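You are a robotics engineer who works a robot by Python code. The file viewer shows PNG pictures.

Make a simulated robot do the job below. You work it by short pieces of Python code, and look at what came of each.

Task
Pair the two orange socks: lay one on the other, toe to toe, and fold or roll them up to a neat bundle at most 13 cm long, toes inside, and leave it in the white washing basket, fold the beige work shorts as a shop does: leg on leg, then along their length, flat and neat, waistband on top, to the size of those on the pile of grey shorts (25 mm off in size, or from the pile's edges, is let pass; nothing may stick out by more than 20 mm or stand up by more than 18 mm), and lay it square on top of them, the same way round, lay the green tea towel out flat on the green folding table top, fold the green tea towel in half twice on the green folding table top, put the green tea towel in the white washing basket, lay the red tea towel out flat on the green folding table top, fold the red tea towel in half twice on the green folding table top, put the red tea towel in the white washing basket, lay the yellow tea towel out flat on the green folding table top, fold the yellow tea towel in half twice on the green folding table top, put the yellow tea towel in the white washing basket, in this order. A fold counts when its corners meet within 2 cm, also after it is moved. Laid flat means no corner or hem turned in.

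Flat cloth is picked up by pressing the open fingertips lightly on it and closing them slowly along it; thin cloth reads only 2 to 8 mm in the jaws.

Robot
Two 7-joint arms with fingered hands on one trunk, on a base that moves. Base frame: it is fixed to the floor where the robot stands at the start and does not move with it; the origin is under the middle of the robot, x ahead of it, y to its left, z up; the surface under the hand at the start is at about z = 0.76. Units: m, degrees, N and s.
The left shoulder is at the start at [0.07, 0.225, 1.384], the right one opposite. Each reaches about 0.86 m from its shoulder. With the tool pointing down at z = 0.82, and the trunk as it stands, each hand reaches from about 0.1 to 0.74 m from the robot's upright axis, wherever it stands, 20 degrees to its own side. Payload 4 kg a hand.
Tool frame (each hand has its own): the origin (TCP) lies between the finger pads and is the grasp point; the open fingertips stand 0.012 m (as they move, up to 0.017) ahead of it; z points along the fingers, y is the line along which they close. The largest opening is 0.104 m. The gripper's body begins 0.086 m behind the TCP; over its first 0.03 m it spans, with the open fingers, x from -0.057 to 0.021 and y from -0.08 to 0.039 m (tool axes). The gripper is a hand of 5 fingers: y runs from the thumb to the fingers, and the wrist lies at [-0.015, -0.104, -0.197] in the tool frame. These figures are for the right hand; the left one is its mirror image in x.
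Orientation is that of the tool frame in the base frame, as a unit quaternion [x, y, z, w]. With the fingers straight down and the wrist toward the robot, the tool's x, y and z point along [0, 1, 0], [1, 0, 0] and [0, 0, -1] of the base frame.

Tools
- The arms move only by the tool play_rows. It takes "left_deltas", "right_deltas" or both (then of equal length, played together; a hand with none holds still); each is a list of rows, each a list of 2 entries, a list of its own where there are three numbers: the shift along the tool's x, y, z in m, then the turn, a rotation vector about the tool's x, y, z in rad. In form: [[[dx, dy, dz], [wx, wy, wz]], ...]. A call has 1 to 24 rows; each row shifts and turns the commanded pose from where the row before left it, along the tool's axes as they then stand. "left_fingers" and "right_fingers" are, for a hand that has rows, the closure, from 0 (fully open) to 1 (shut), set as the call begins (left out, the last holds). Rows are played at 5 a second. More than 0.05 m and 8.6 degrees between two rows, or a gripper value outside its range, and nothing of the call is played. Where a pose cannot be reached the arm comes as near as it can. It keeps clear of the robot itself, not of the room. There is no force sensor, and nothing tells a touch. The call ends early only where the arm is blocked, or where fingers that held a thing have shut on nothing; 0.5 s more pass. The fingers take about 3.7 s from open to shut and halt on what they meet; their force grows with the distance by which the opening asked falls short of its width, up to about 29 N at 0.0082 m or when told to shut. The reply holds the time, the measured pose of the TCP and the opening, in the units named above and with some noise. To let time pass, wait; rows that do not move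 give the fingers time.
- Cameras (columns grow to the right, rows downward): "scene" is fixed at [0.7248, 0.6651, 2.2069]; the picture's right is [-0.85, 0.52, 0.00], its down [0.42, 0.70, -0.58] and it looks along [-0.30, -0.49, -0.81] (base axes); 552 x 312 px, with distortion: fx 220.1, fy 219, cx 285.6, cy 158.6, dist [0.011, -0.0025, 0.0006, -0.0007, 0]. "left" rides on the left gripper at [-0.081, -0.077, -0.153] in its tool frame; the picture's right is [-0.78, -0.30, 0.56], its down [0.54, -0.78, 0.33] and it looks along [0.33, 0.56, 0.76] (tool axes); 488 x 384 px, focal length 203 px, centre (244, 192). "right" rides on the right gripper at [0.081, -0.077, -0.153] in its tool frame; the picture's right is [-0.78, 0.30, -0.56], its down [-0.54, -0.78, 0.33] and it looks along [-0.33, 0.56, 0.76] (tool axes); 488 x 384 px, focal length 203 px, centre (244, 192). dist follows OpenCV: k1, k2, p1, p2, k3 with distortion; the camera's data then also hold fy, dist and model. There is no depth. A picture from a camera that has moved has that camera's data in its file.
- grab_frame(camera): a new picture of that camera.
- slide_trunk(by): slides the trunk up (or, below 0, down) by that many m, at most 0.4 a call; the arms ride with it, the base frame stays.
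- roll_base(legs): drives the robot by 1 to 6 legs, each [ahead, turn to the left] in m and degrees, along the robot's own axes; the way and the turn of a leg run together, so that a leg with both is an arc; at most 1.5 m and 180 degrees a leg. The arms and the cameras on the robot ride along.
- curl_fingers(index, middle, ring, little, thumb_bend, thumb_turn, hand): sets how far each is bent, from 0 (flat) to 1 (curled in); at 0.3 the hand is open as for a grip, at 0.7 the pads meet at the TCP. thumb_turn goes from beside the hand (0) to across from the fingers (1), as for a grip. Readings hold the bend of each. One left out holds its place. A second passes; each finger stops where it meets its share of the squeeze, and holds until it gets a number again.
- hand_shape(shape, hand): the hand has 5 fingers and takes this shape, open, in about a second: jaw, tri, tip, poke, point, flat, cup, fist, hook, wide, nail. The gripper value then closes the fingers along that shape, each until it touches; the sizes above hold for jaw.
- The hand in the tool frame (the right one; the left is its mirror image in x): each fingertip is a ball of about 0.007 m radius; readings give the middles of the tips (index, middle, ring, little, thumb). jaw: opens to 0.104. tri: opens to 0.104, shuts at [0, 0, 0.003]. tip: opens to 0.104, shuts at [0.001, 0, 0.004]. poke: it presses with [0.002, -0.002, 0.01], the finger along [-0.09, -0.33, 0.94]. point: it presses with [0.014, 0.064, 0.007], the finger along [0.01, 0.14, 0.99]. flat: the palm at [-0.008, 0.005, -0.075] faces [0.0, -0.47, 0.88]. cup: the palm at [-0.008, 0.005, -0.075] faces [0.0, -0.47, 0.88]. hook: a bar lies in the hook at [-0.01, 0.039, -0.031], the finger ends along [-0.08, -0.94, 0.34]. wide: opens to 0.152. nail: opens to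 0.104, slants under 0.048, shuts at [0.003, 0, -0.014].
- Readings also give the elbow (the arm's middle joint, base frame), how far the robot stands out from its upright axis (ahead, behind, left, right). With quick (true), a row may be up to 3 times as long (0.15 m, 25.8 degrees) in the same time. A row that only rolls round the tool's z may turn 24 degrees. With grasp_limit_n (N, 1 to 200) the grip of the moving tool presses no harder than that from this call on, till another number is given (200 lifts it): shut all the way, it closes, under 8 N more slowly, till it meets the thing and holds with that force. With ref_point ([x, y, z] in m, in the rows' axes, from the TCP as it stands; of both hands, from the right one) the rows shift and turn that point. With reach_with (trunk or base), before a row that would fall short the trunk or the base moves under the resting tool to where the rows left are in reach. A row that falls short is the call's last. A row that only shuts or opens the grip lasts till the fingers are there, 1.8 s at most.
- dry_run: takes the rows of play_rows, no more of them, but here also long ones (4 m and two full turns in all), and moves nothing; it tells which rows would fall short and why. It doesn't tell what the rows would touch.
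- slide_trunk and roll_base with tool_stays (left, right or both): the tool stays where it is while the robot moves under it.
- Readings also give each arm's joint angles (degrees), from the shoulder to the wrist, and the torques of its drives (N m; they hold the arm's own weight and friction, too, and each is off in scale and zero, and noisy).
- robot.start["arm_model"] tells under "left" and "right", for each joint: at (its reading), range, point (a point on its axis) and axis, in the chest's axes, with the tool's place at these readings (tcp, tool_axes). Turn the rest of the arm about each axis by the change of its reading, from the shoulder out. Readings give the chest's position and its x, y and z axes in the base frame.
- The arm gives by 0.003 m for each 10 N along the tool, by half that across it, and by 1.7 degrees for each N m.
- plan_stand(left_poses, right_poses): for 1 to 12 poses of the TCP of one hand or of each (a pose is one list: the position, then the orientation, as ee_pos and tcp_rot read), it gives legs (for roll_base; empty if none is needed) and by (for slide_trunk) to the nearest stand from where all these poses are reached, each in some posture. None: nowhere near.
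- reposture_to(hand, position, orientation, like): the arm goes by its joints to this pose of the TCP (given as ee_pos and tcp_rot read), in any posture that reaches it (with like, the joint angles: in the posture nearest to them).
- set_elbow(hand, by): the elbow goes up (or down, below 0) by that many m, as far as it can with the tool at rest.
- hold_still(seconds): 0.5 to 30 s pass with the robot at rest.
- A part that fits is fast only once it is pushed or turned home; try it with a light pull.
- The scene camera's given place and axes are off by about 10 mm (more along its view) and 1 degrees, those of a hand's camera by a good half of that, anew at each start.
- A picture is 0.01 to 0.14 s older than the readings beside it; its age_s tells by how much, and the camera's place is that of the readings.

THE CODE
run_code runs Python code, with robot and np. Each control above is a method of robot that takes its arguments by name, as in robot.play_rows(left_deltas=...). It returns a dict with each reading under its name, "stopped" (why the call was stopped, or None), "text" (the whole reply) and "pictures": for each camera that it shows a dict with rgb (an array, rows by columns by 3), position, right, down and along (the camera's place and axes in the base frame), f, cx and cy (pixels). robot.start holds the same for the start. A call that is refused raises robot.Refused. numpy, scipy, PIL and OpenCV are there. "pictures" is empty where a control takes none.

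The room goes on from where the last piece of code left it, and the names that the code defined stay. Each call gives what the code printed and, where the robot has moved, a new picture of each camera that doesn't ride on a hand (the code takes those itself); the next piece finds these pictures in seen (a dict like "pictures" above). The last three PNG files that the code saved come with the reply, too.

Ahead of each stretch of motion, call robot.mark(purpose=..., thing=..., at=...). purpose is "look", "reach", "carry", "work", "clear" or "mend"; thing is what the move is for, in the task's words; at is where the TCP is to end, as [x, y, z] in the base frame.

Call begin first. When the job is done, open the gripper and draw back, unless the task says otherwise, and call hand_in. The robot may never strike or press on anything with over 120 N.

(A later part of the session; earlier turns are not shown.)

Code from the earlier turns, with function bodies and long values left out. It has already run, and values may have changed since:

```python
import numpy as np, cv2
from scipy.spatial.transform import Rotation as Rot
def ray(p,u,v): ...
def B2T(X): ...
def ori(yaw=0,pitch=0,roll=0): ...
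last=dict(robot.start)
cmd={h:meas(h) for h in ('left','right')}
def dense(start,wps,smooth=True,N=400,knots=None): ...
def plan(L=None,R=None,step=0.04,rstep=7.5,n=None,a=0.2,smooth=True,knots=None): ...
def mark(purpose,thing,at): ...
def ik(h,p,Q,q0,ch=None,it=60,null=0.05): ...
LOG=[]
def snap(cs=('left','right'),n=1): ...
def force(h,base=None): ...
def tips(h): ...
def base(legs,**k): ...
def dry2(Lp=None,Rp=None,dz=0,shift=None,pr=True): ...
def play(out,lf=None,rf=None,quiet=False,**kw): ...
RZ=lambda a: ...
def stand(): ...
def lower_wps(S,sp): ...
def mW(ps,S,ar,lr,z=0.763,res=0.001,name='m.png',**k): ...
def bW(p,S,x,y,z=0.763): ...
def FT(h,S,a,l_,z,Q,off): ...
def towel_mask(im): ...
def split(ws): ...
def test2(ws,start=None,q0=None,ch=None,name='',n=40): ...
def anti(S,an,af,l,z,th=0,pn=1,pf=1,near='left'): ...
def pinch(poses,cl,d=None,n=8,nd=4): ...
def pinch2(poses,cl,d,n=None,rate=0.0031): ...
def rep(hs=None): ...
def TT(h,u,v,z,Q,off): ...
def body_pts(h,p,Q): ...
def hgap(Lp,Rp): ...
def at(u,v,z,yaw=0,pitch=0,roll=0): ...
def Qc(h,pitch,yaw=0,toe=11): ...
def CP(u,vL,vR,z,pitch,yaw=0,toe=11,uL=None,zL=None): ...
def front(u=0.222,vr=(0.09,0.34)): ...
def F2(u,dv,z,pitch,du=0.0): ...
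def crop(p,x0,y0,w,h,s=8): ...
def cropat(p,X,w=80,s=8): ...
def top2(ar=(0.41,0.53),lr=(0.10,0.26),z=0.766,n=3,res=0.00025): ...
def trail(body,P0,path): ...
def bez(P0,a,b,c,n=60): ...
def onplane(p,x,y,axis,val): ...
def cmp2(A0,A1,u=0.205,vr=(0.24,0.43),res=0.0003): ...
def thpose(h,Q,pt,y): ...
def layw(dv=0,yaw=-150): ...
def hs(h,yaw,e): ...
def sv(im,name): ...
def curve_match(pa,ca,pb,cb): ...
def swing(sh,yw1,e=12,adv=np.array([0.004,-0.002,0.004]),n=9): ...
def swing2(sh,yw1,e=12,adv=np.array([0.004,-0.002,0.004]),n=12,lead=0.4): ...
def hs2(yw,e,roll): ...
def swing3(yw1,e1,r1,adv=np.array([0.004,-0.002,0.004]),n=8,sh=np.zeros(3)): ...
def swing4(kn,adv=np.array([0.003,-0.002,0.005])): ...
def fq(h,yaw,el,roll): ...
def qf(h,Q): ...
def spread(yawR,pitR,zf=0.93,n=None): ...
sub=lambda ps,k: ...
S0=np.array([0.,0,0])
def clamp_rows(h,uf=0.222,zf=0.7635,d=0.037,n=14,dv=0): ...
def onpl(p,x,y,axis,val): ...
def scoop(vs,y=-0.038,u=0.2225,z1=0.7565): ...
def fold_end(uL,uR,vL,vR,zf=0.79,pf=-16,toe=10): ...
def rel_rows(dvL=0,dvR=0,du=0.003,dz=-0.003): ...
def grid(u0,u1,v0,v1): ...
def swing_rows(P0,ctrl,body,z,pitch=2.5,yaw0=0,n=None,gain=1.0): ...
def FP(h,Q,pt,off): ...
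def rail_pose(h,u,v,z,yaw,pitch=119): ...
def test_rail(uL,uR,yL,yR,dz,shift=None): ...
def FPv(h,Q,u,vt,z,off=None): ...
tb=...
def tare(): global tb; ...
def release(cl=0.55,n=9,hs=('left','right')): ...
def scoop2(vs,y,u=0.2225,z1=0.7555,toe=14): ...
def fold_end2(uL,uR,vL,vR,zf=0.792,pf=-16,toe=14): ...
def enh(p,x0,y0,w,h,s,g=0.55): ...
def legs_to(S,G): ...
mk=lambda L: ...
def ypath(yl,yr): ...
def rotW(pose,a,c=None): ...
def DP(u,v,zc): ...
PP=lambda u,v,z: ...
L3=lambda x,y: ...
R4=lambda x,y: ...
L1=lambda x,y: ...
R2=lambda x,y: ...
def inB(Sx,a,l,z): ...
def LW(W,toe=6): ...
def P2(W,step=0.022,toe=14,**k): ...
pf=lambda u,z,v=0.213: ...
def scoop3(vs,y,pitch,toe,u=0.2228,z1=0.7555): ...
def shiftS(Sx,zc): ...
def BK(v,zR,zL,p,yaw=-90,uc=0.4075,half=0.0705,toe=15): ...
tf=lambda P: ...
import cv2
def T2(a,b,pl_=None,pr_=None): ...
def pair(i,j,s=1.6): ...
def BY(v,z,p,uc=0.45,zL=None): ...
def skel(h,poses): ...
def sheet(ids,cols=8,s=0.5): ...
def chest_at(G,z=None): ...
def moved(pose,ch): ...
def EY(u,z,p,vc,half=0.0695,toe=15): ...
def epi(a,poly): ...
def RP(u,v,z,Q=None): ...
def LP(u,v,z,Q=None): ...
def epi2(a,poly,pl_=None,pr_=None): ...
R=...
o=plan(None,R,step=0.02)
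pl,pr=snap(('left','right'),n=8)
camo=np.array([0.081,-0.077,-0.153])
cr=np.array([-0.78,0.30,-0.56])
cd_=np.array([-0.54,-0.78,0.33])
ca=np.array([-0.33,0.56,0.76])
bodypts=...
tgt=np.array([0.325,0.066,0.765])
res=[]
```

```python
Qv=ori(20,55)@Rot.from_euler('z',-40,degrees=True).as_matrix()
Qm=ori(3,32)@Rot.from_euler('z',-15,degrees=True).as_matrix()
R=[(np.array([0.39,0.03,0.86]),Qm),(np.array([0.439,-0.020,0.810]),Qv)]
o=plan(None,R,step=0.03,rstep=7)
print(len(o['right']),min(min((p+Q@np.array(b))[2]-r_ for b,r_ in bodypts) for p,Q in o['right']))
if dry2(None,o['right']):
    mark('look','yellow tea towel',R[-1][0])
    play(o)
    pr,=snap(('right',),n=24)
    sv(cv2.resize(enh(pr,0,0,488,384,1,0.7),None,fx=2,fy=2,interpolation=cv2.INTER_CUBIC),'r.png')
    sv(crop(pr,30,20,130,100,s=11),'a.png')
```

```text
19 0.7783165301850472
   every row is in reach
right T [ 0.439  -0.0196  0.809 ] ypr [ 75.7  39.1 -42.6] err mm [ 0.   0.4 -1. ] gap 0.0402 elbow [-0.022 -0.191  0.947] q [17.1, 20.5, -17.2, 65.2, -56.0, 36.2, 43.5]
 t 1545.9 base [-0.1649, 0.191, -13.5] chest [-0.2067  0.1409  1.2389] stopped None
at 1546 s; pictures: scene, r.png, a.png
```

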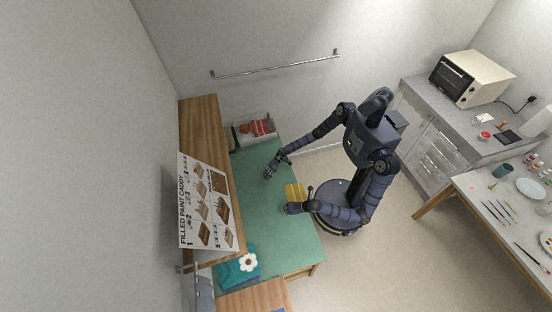

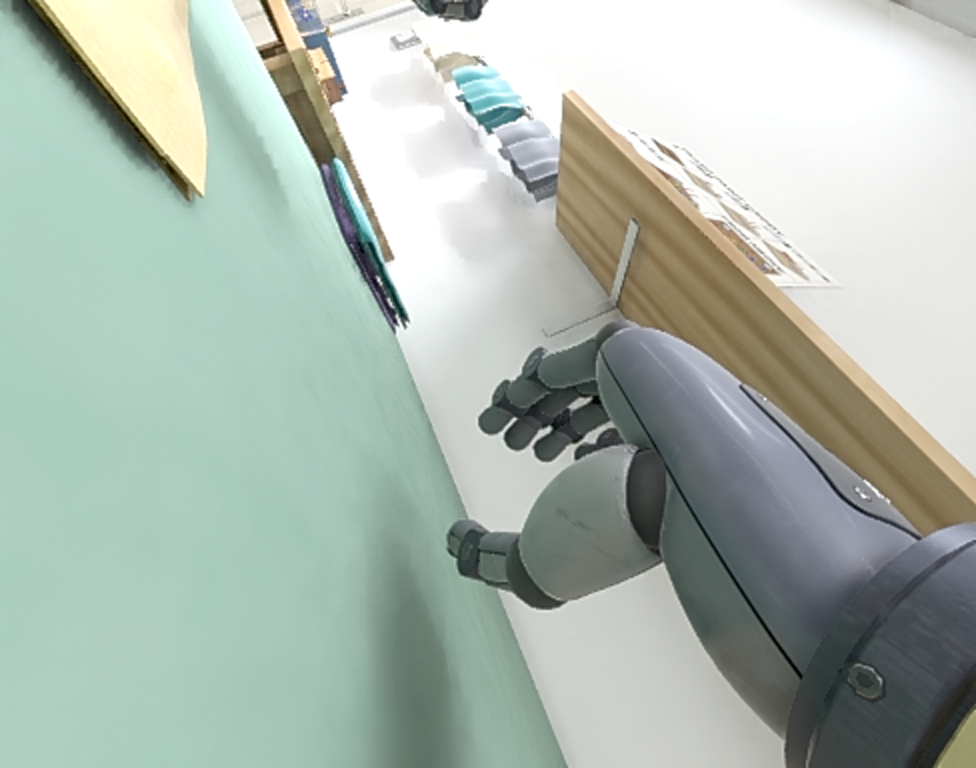

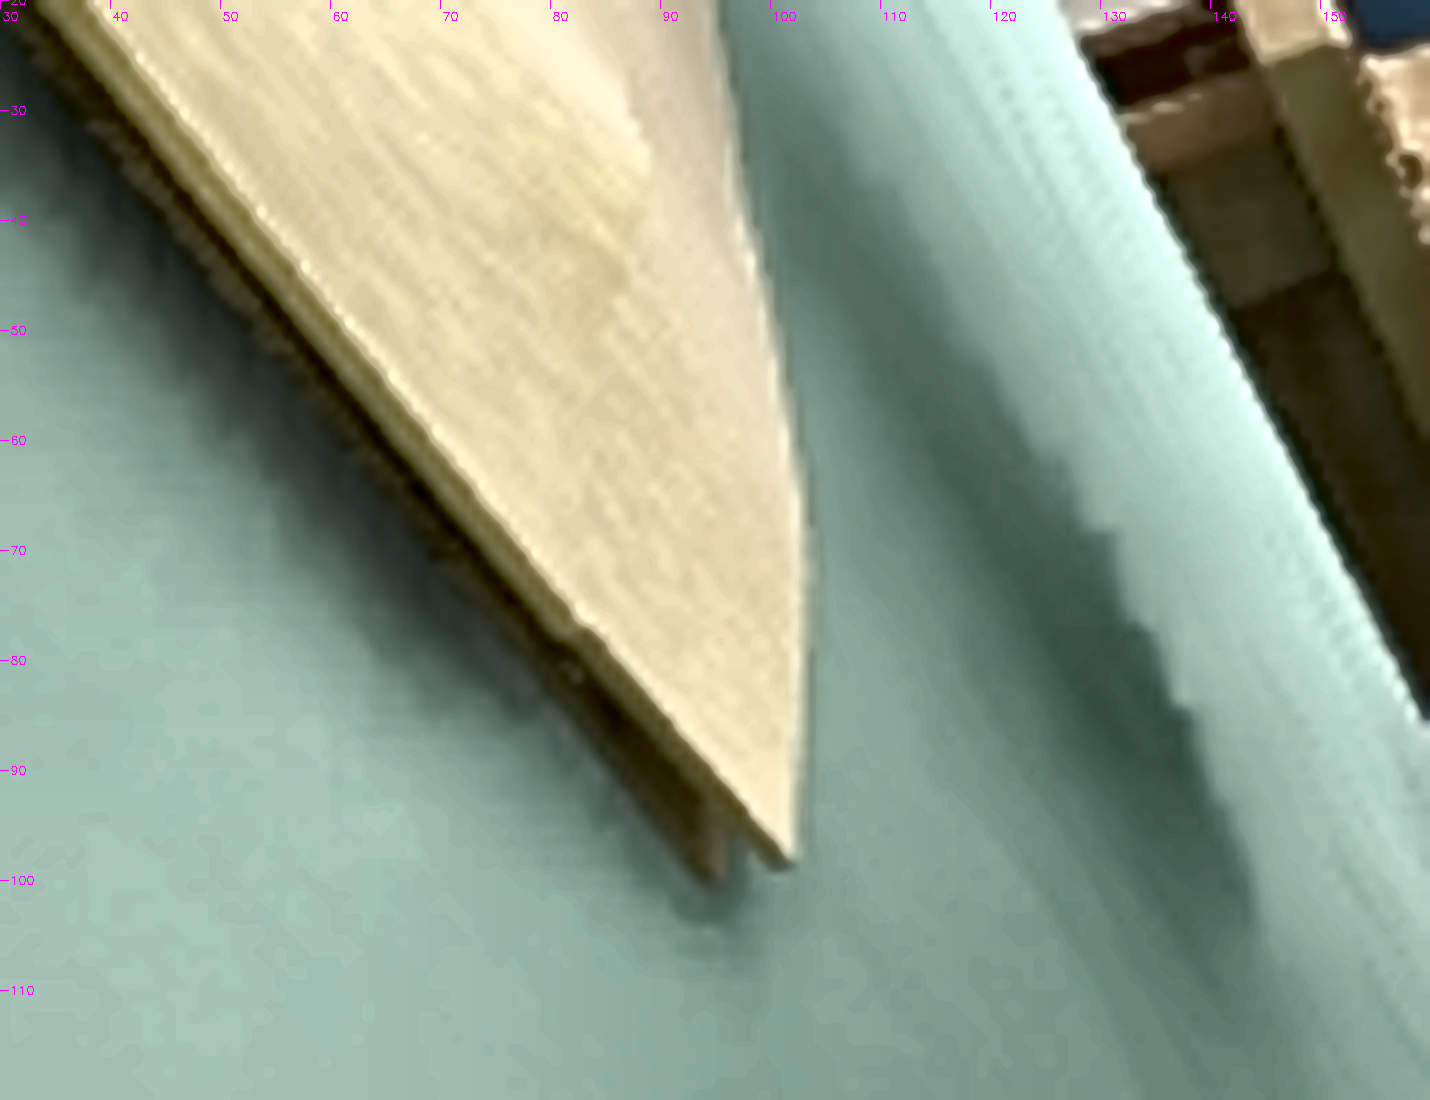

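```python
pr,=snap(('right',),n=40)
im=pr['rgb'][55:112,55:112].astype(float)/255
im=cv2.resize(im,None,fx=20,fy=20,interpolation=cv2.INTER_CUBIC); sv((np.clip(np.clip(im,0,1)**0.6*1.6-0.35,0,1)*255).astype(np.uint8),'a.png')
c=B2T(pr['position']); print(c)
for nm,px in [('L1',(82,77)),('L2',(102,98.5)),('L3?',(82,81.5)),('L4',(94.5,100))]:
    d=B2T(pr['position']+ray(pr,*px))-c
    print(nm,'bearing %.2f elev %.2f'%(np.degrees(np.arctan2(d[1],d[0])),np.degrees(np.arctan2(d[2],np.hypot(*d[:2])))),[onpl(pr,*px,1,v).round(4).tolist() for v in (0.062,0.07)])
```

```text
[ 0.2561 -0.0669  0.8073]
L1 bearing 64.75 elev -16.99 [[0.3169, 0.062, 0.7638], [0.3207, 0.07, 0.7611]]
L2 bearing 60.02 elev -16.05 [[0.3305, 0.062, 0.7645], [0.3351, 0.07, 0.7618]]
L3? bearing 64.04 elev -17.48 [[0.3188, 0.062, 0.7622], [0.3227, 0.07, 0.7594]]
L4 bearing 60.23 elev -17.49 [[0.3298, 0.062, 0.7605], [0.3344, 0.07, 0.7576]]
at 1546 s; pictures: a.png
```

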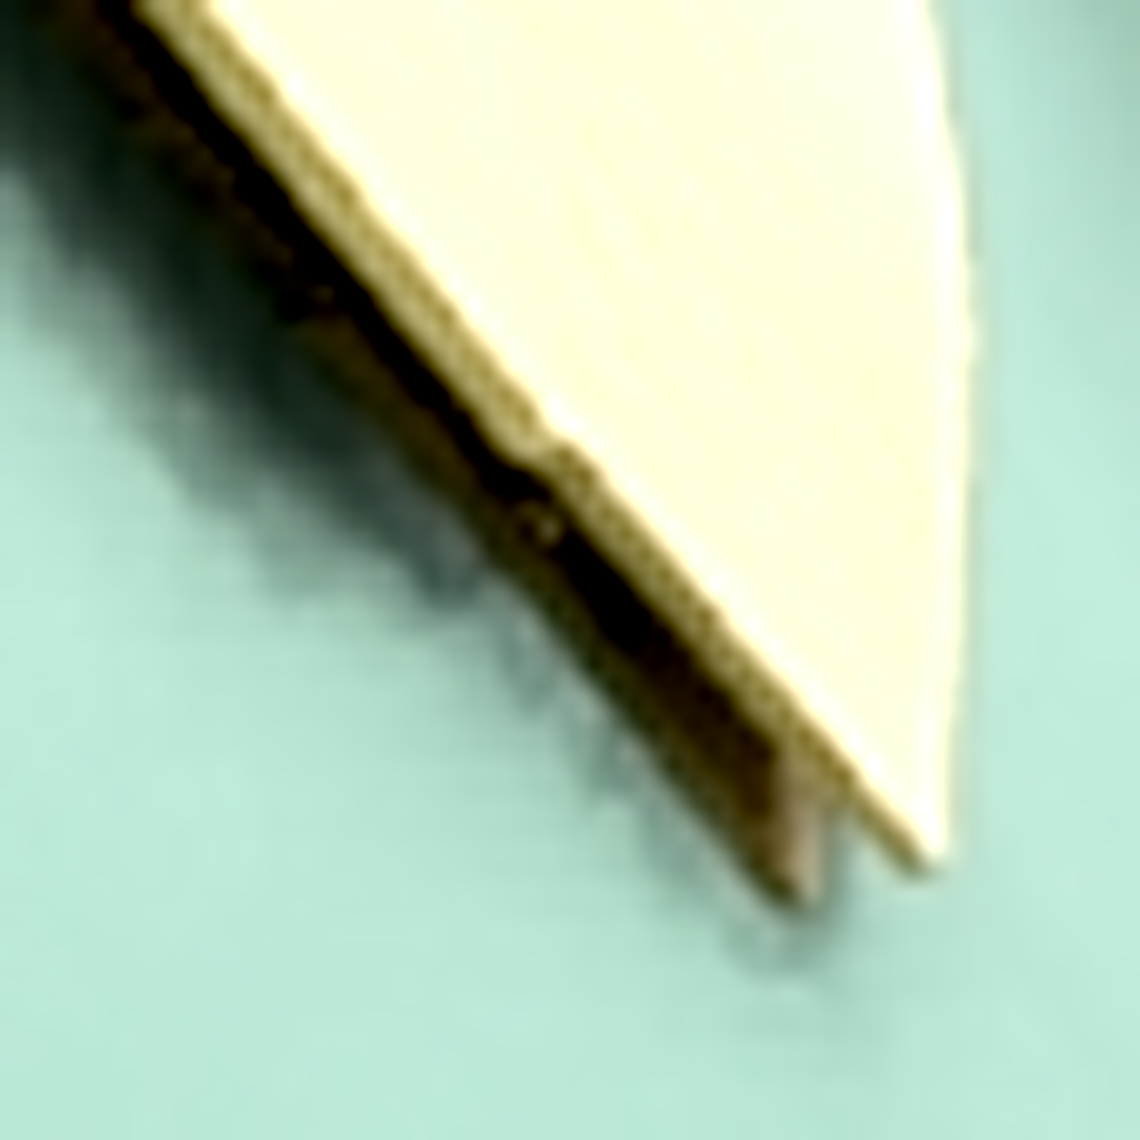

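```python
for nm,px in [('L4?',(69.5,70.5))]:
    print(nm,[onpl(pr,*px,1,v).round(4).tolist() for v in (0.062,0.07)])
Qr=Qc('right',-16,-5,1); offR=np.array([0.0058,0.0275,0.0036])
R=[(np.array([0.39,0.03,0.85]),ori(8,25)@Rot.from_euler('z',-15,degrees=True).as_matrix()),RP(0.345,0.09,0.825,Qc('right',-6,-3,2)),RP(0.335,0.099,0.783)]
o=plan(None,R,step=0.025,rstep=7.5)
print(len(o['right']),min(min((p+Q@np.array(b))[2]-r_ for b,r_ in bodypts) for p,Q in o['right']))
print('cam gap',min(np.linalg.norm(p+Q@camo-(cmd['left'][0]+cmd['left'][1]@np.array(b)*1)) for p,Q in o['right'] for b in [(-0.081,-0.077,-0.153),(0,-0.03,0),(0,-0.06,-0.07)]))
if dry2(None,o['right']):
    mark('mend','yellow tea towel',R[-1][0])
    play(o); print(tips('right').round(4),np.array(last['right_fingertips']).round(4))
    pl,pr=snap(('left','right'),n=16)
    sv(pair(pr['id'],pl['id'],2),'a.png')
    mW([pl,pr],S0,(0.18,0.37),(0.03,0.20),z=0.767,res=0.00025)
```

```text
L4? [[0.3124, 0.062, 0.761], [0.3159, 0.07, 0.7582]]
17 0.7739298157599691
cam gap 0.14669221313560563
   every row is in reach
right T [0.3093 0.0956 0.7937] ypr [ -4.9 -16.1   1.2] err mm [ 0.1  0.3 -0.2] gap 0.0402 elbow [ 0.124 -0.193  1.063] q [54.9, 23.7, -82.5, 89.1, 38.0, -75.5, 75.7]
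 t 1549.8 base [-0.1649, 0.191, -13.5] chest [-0.2068  0.141   1.2389] stopped None
[[0.3344 0.0998 0.7824]
 [0.3345 0.0826 0.7817]
 [0.3342 0.0666 0.7846]
 [0.3369 0.049  0.7962]
 [0.2809 0.0979 0.7987]] [[ 0.0062  0.0268  0.0041]
 [-0.0109  0.0286  0.004 ]
 [-0.0268  0.0288  0.0006]
 [-0.0439  0.0296 -0.012 ]
 [-0.0003 -0.0287  0.0031]]
at 1550 s; pictures: scene, a.png, m.png
```

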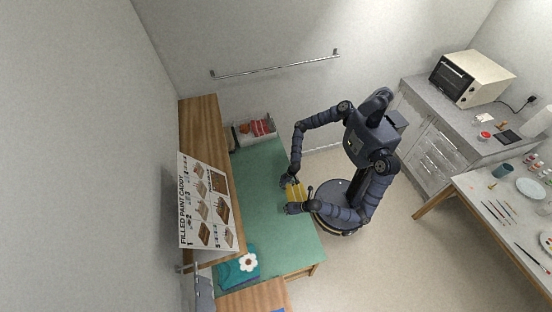

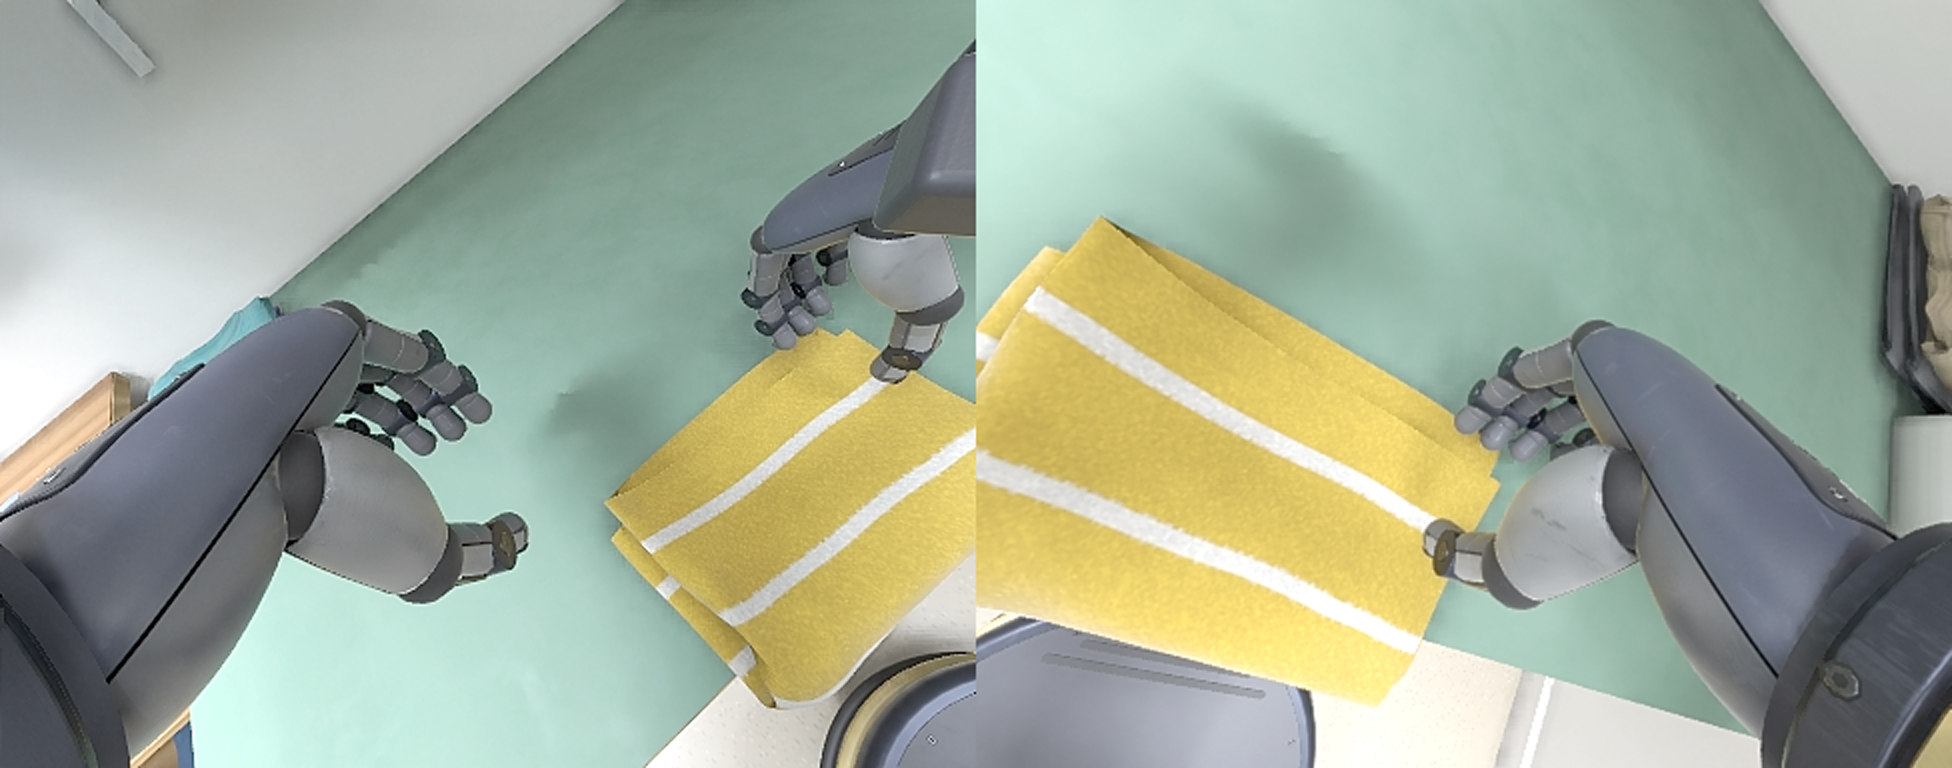

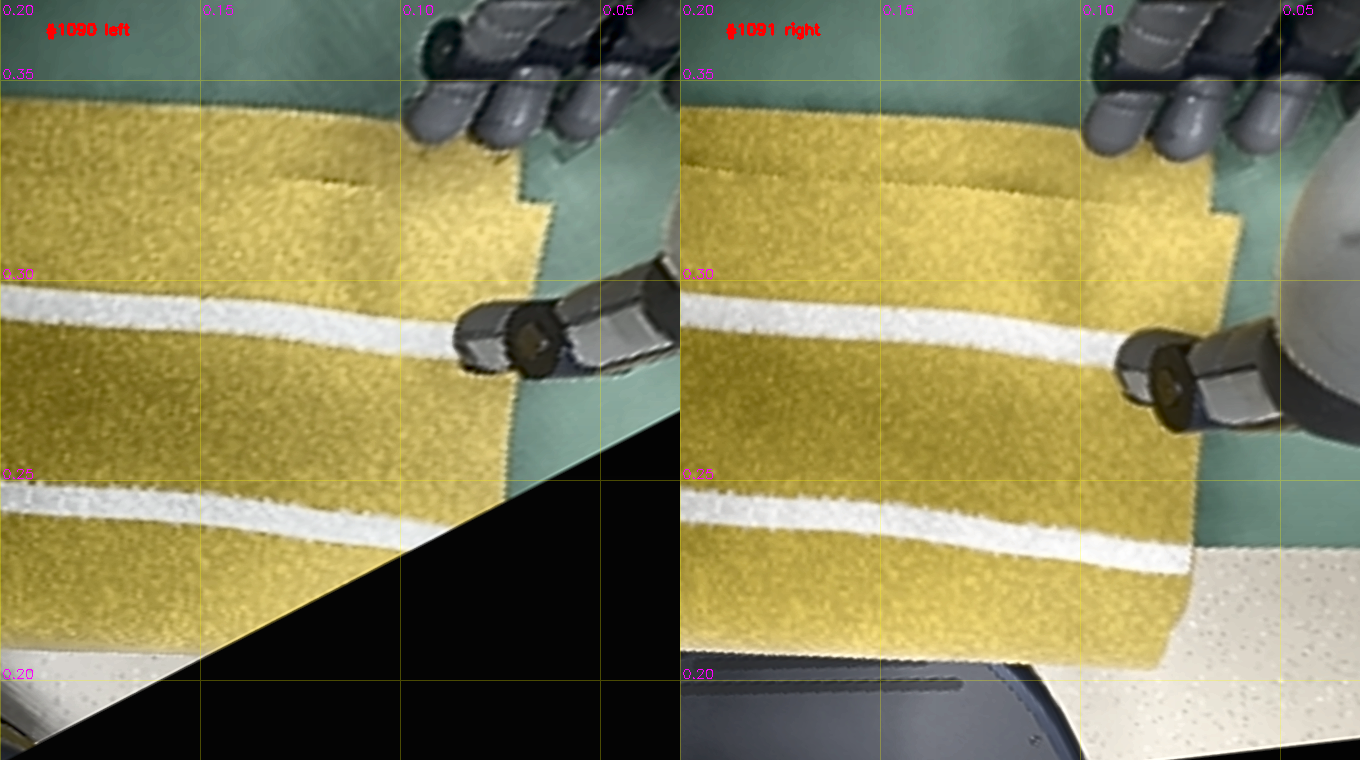

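```python
offR=np.array([0.0062,0.0268,0.0041]); pl_a,pr_a=pl,pr
o=plan(None,[RP(0.3345,0.0998,0.7714)],n=4,a=0.1)
if dry2(None,o['right']):
    mark('mend','yellow tea towel',RP(0.3255,0.099,0.7714)[0])
    tare(); play(o,quiet=True); print(tips('right').round(4),force('right',tb['right']).round(1))
    o=plan(None,[RP(0.3255,0.099,0.7714)],n=5,a=0.1)
    play(o,quiet=True); print(tips('right').round(4),force('right',tb['right']).round(1))
    pl,pr=snap(('left','right'),n=16)
    mW([pr_a,pr],S0,(0.18,0.37),(0.03,0.30),z=0.767,res=0.0003)
    mW([pl_a,pl],S0,(0.18,0.37),(0.03,0.30),z=0.767,res=0.0003,name='a.png')
```

```text
every row is in reach
[[0.3346 0.0999 0.7713]
 [0.3348 0.0827 0.7706]
 [0.3345 0.0667 0.7735]
 [0.3371 0.0491 0.7851]
 [0.2811 0.0979 0.7874]] [-0.1  0.5 -1.4]
[[0.3263 0.0988 0.7714]
 [0.3255 0.0818 0.7705]
 [0.3251 0.0658 0.7734]
 [0.3278 0.0482 0.7849]
 [0.2718 0.0971 0.7873]] [-1.8 -0.7 -0.1]
at 1552 s; pictures: scene, m.png, a.png
```

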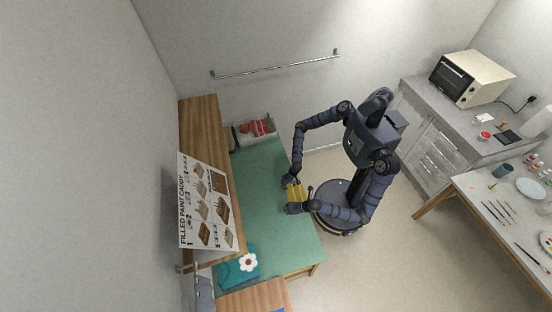

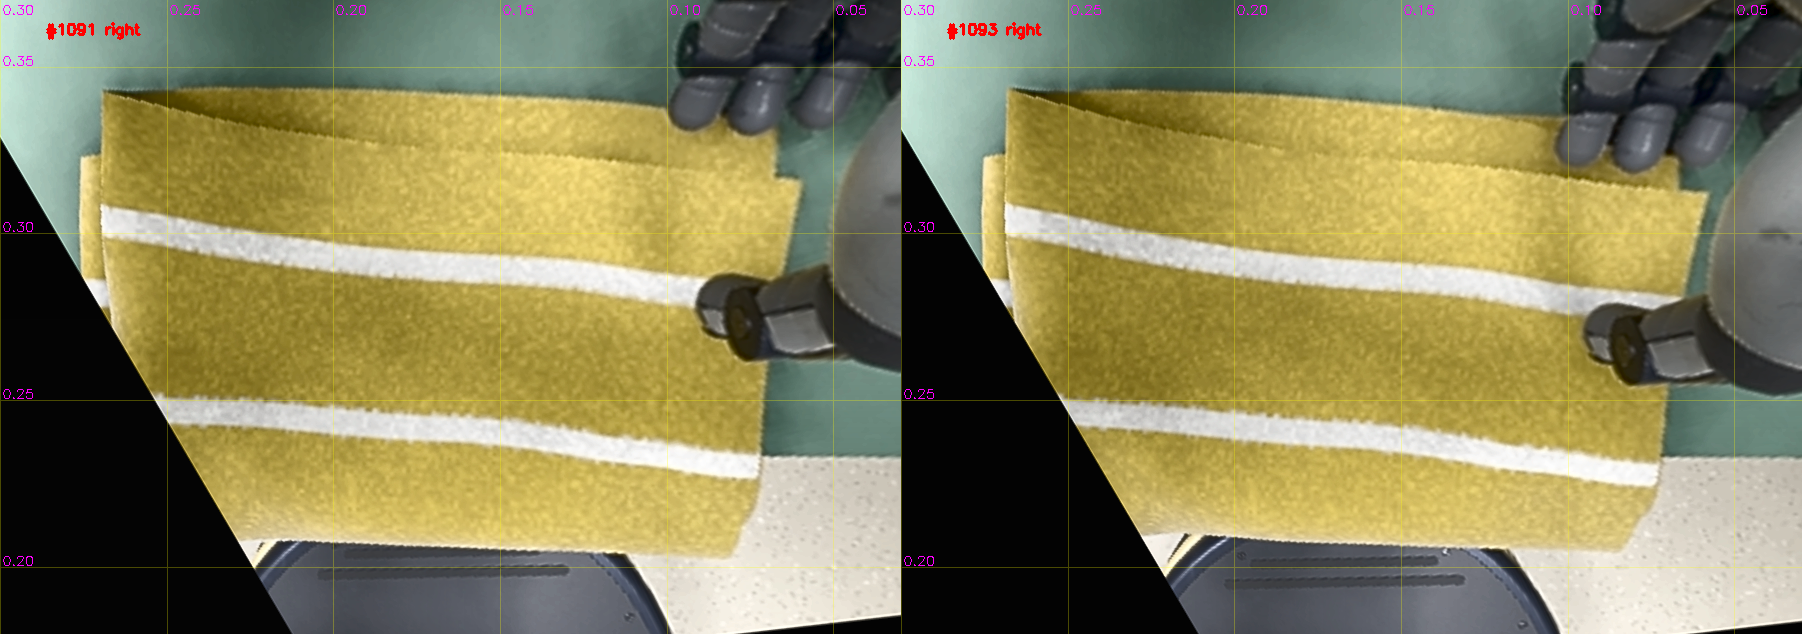

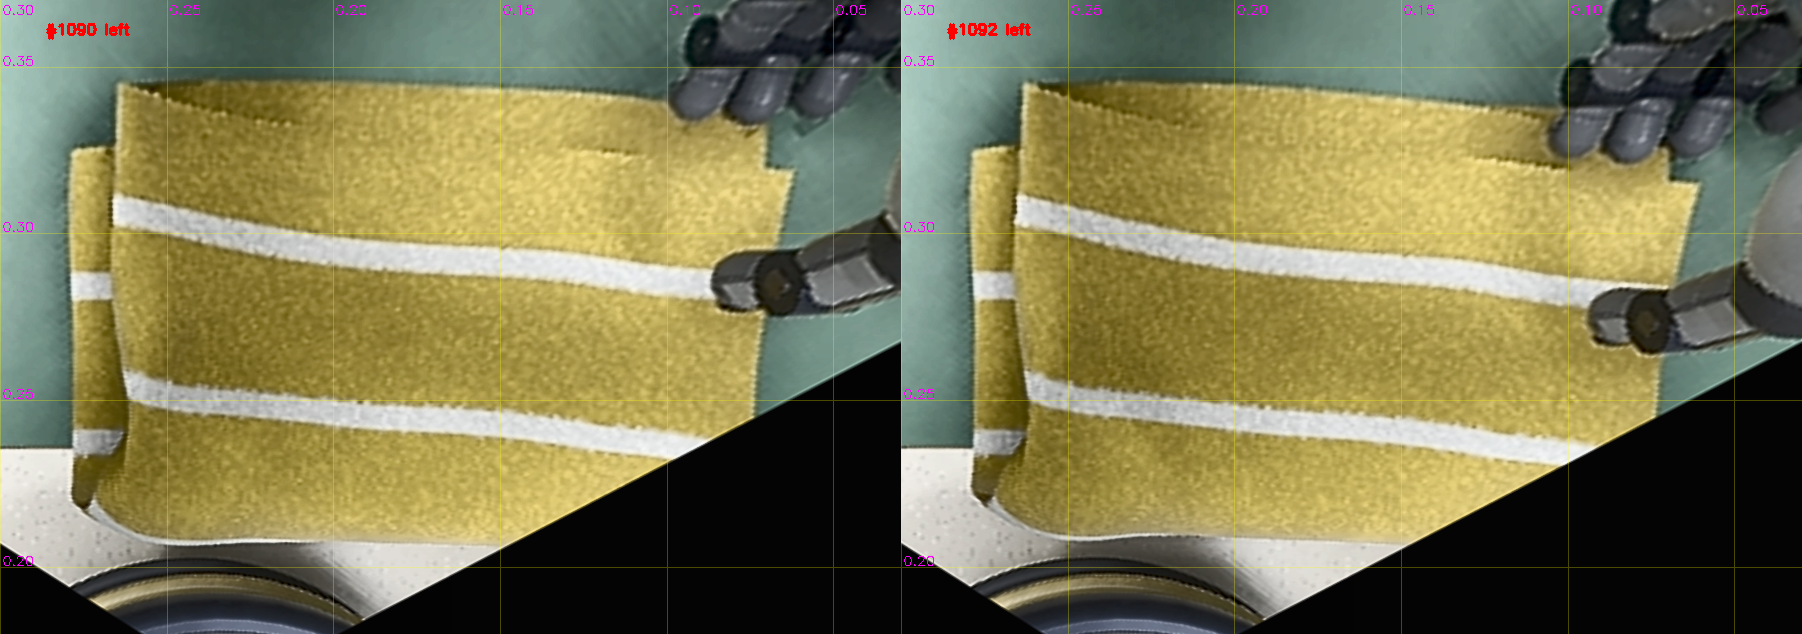

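```python
Ql=Qc('left',-16,0,9); offL=np.array([0.011,0.0286,0.004])
R=[(cmd['right'][0]+[0,0,0.015],Qc('right',-16,-5,4)),(np.array([0.29,0.085,0.825]),Qc('right',-14,-3,14)),(np.array([0.275,0.085,0.82]),Qc('right',-14,-3,15))]
L=[(np.array([0.345,0.29,0.87]),Qc('left',-6,-10,12)),LP(0.362,0.26,0.80),LP(0.359,0.257,0.7745)]
o=plan(L,R,step=0.02)
camL=np.array([-0.081,-0.077,-0.153])
print(len(o['left']),'cam gap',min(np.linalg.norm(a[0]+a[1]@camL-b[0]-b[1]@camo) for a,b in zip(o['left'],o['right'])))
if dry2(o['left'],o['right']):
    mark('mend','yellow tea towel',L[-1][0])
    play(o); print(tips('left').round(4))
    pl,pr=snap(('left','right'),n=12)
    mW([pl,pr],S0,(0.18,0.38),(0.03,0.30),z=0.769,res=0.0003)
    sv(pair(pr['id'],pl['id'],2),'a.png')
```

```text
11 cam gap 0.0822127839587171
   every row is in reach
left T [0.3326 0.2464 0.7878] ypr [ -0.2 -16.1  -9.2] err mm [-0.4 -0.4 -0. ] gap 0.042 elbow [0.011 0.429 0.952] q [24.9, 12.2, -29.6, 86.6, 19.4, -80.3, 31.8]
right T [0.2749 0.0841 0.8202] ypr [ -3.2 -13.9  14.8] err mm [-0.1 -0.9  0.2] gap 0.0418 elbow [ 0.084 -0.257  1.061] q [49.5, 35.9, -78.3, 105.1, 35.8, -67.2, 82.5]
 t 1554.9 base [-0.1649, 0.191, -13.5] chest [-0.2068  0.1408  1.2393] stopped None
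[[0.3585 0.2397 0.7772]
 [0.3586 0.256  0.7747]
 [0.3586 0.2726 0.7755]
 [0.3642 0.2895 0.7845]
 [0.3038 0.2458 0.7933]]
at 1555 s; pictures: scene, m.png, a.png
```

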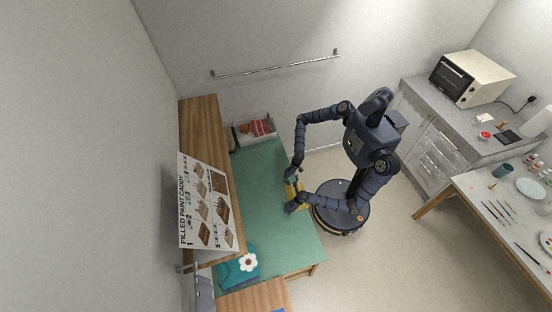

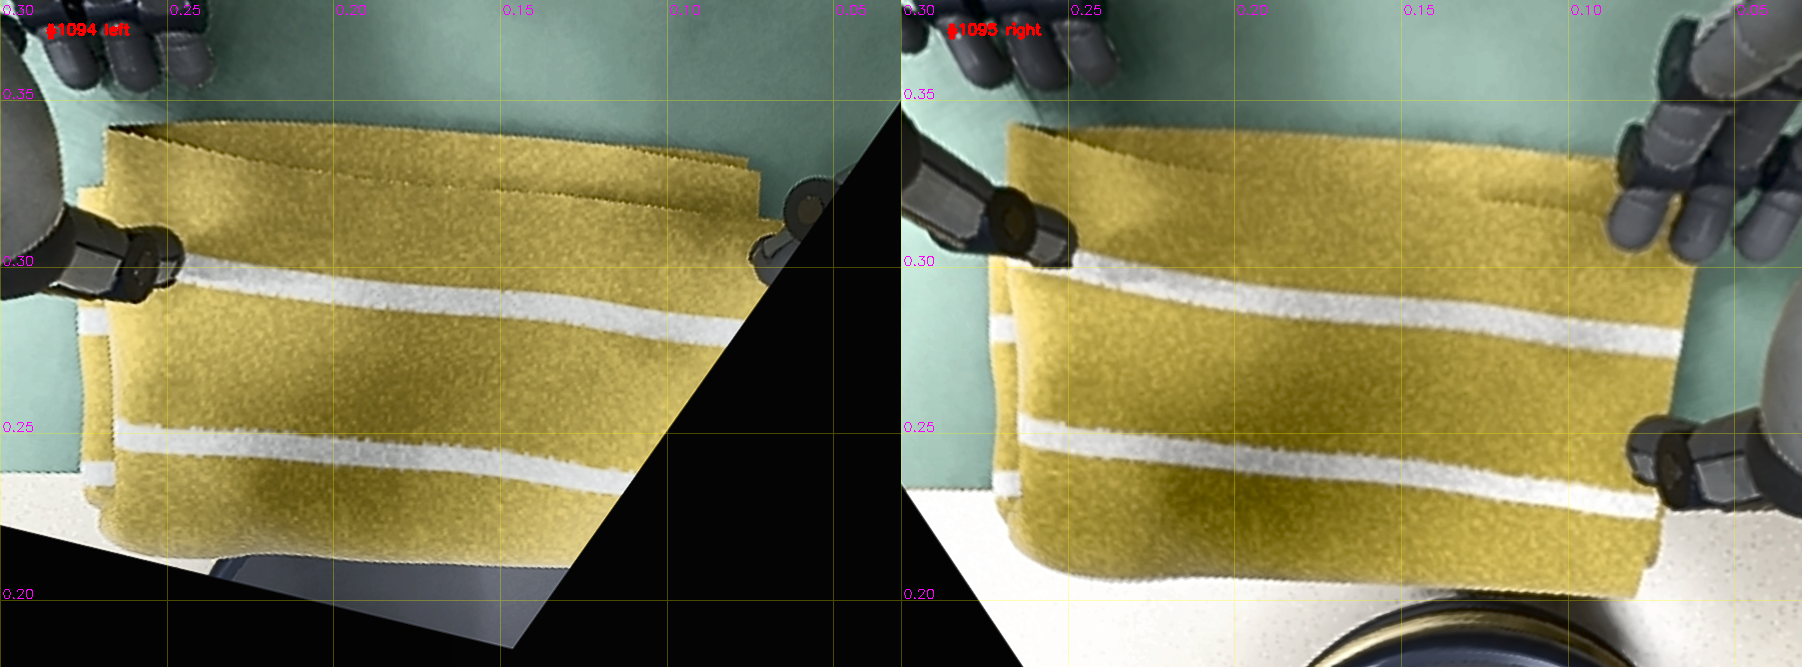

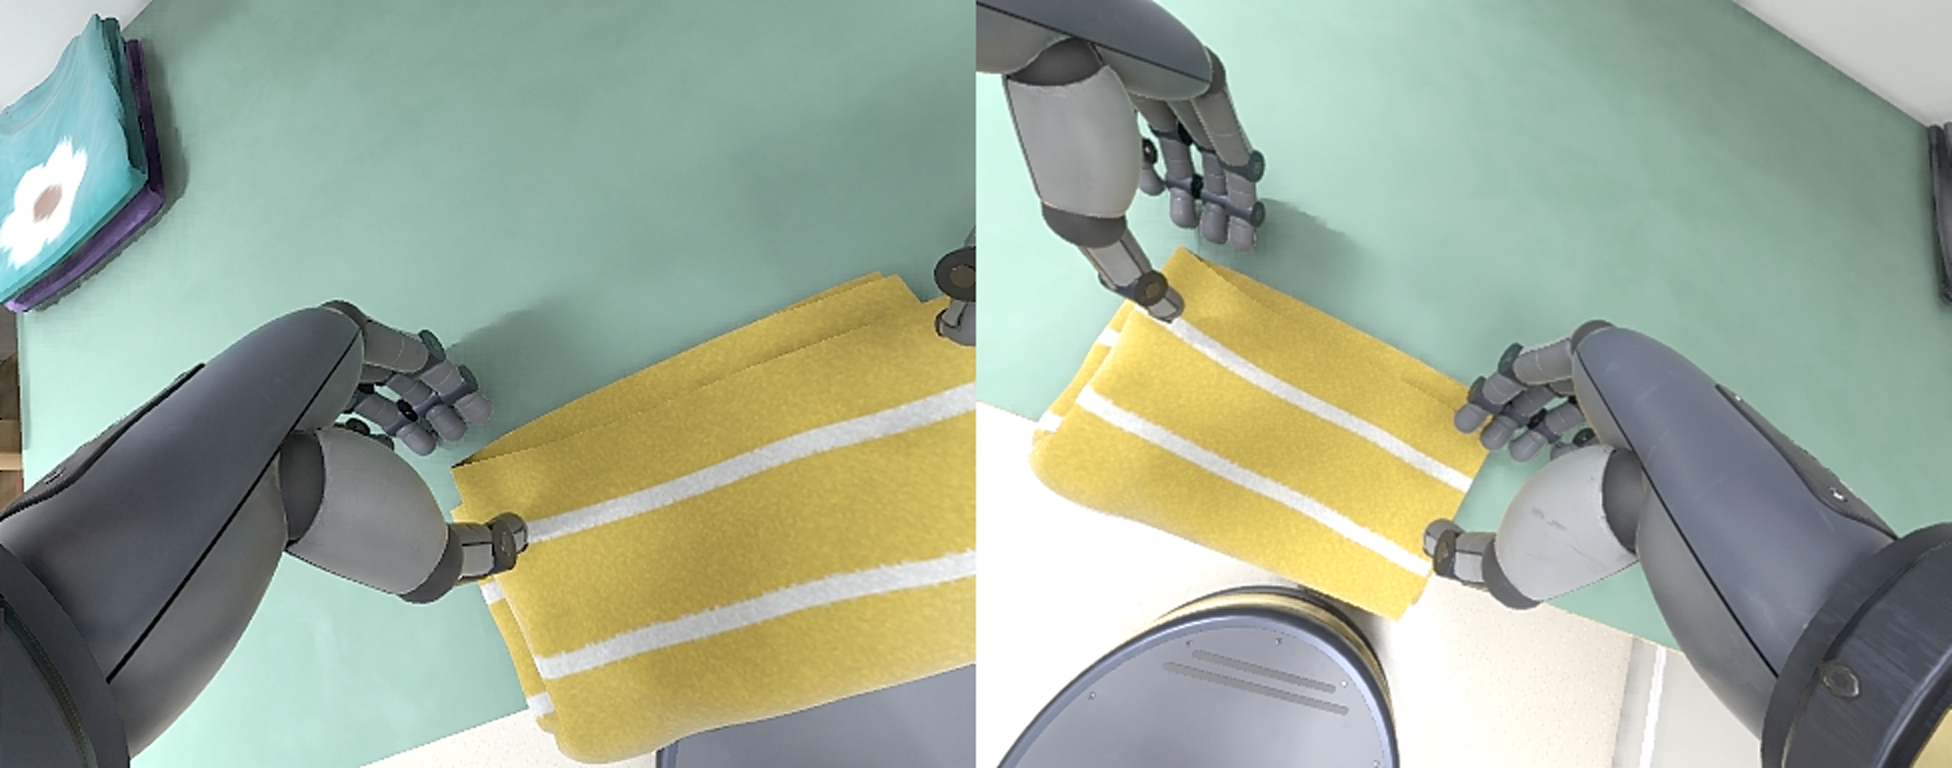

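```python
pl_a,pr_a=pl,pr
L=[LP(0.3365,0.258,0.7742)]
o=plan(L,None,n=8,a=0.15)
if dry2(o['left'],None):
    mark('mend','yellow tea towel',L[-1][0])
    play(o,quiet=True); print(tips('left').round(4))
    pl,pr=snap(('left','right'),n=12)
    mW([pl_a,pl],S0,(0.18,0.38),(0.03,0.30),z=0.769,res=0.0003)
    mW([pr_a,pr],S0,(0.18,0.38),(0.03,0.30),z=0.769,res=0.0003,name='a.png')
```

```text
every row is in reach
[[0.3364 0.2412 0.7769]
 [0.3364 0.2575 0.7743]
 [0.3364 0.2741 0.7751]
 [0.342  0.2911 0.7841]
 [0.2817 0.2473 0.7928]]
at 1557 s; pictures: scene, m.png, a.png
```

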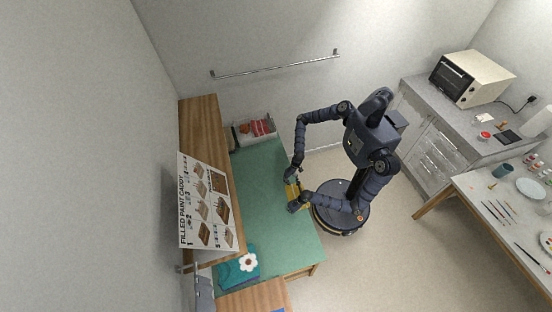

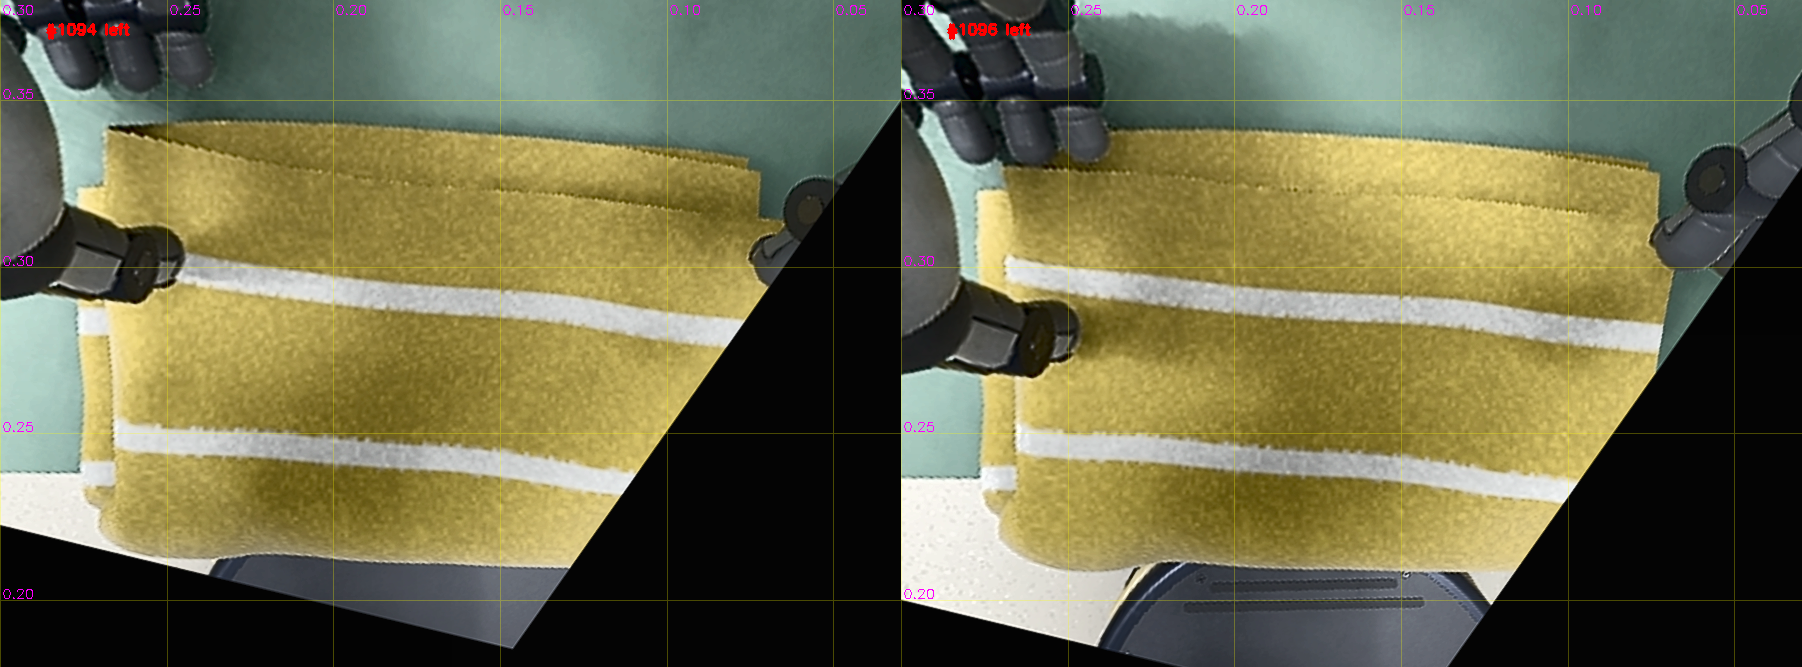

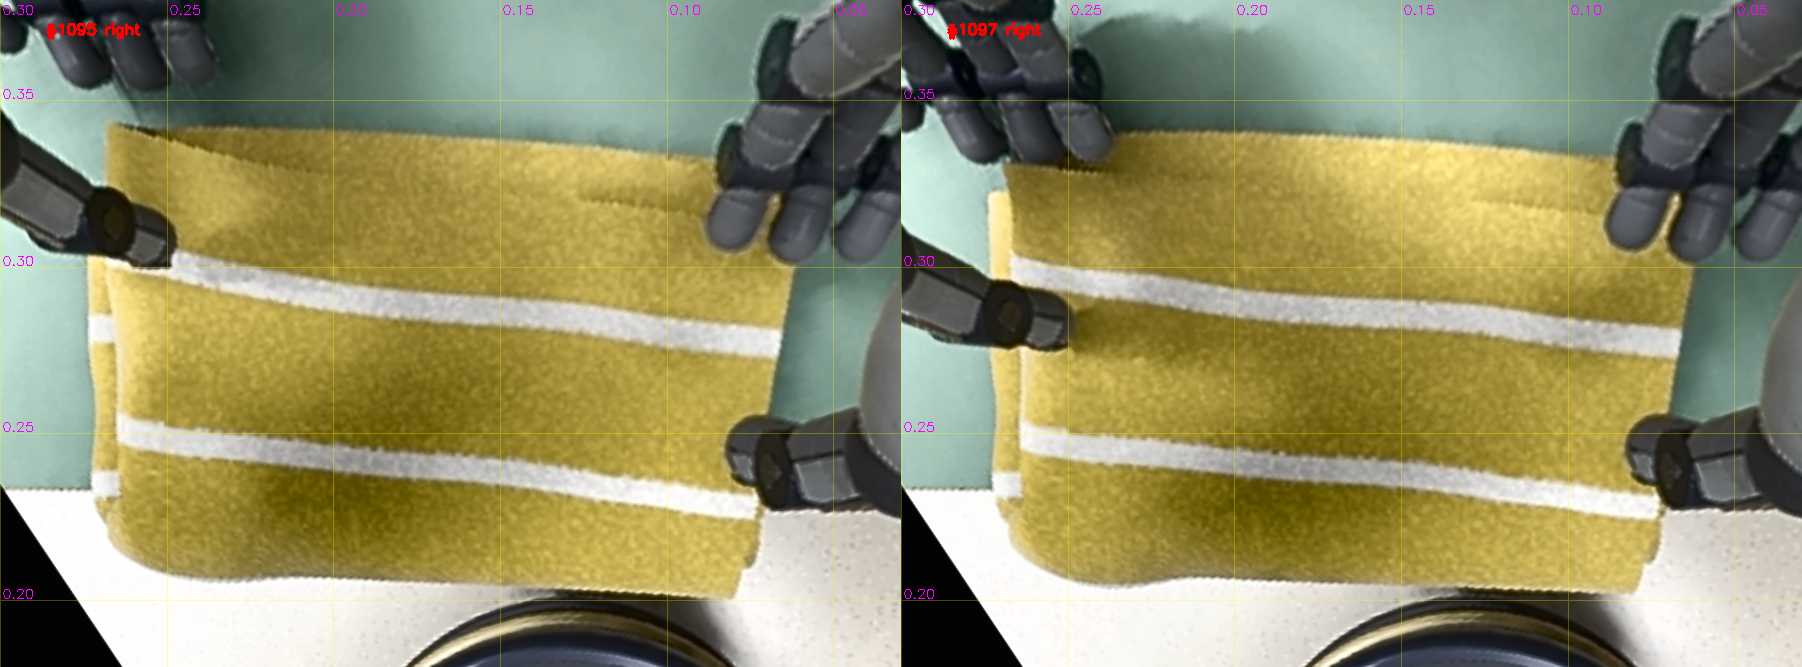

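```python
o=plan([LP(0.331,0.259,0.7742)],None,n=3)
if dry2(o['left'],None):
    play(o,quiet=True)
    Qr=Qc('right',-16,-6,0); offR=np.array([0.0062,0.0275,0.0041])
    L=[LP(0.343,0.26,0.778),LP(0.352,0.265,0.81),(np.array([0.325,0.262,0.86]),Qc('left',-6,-6,15))]
    R=[(np.array([0.285,0.088,0.82]),Qc('right',-14,-3,13)),RP(0.333,0.10,0.80,Qc('right',-15,-5,7)),RP(0.336,0.103,0.781)]
    o=plan(L,R,step=0.015)
    print(len(o['left']),'cam gap',min(np.linalg.norm(a[0]+a[1]@camL-b[0]-b[1]@camo) for a,b in zip(o['left'],o['right'])))
    if dry2(o['left'],o['right']):
        mark('mend','yellow tea towel',R[-1][0])
        play(o); print(tips('right').round(4))
        pl,pr=snap(('left','right'),n=16)
        mW([pl,pr],S0,(0.18,0.38),(0.03,0.30),z=0.767,res=0.0003)
        sv(crop(pr,205,185,75,75,s=13),'a.png')
```

```text
every row is in reach
12 cam gap 0.05317767951440072
   every row is in reach
left T [0.3245 0.2625 0.8603] ypr [ -6.   -6.3 -14.8] err mm [-0.5  0.5  0.3] gap 0.042 elbow [-0.013  0.465  0.95 ] q [20.7, 18.2, -23.8, 102.9, 26.4, -79.9, 27.7]
right T [0.3098 0.0998 0.7927] ypr [ -6.  -16.3   0.1] err mm [-0.3  0.3  0.2] gap 0.0418 elbow [ 0.126 -0.185  1.06 ] q [54.6, 22.2, -82.0, 87.9, 37.4, -77.0, 76.0]
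 t 1560.5 base [-0.1649, 0.191, -13.5] chest [-0.2069  0.1409  1.2393] stopped None
[[0.3355 0.103  0.7822]
 [0.3349 0.0862 0.7808]
 [0.3343 0.0703 0.784 ]
 [0.3368 0.0528 0.7958]
 [0.2816 0.1025 0.7978]]
at 1561 s; pictures: scene, m.png, a.png
```

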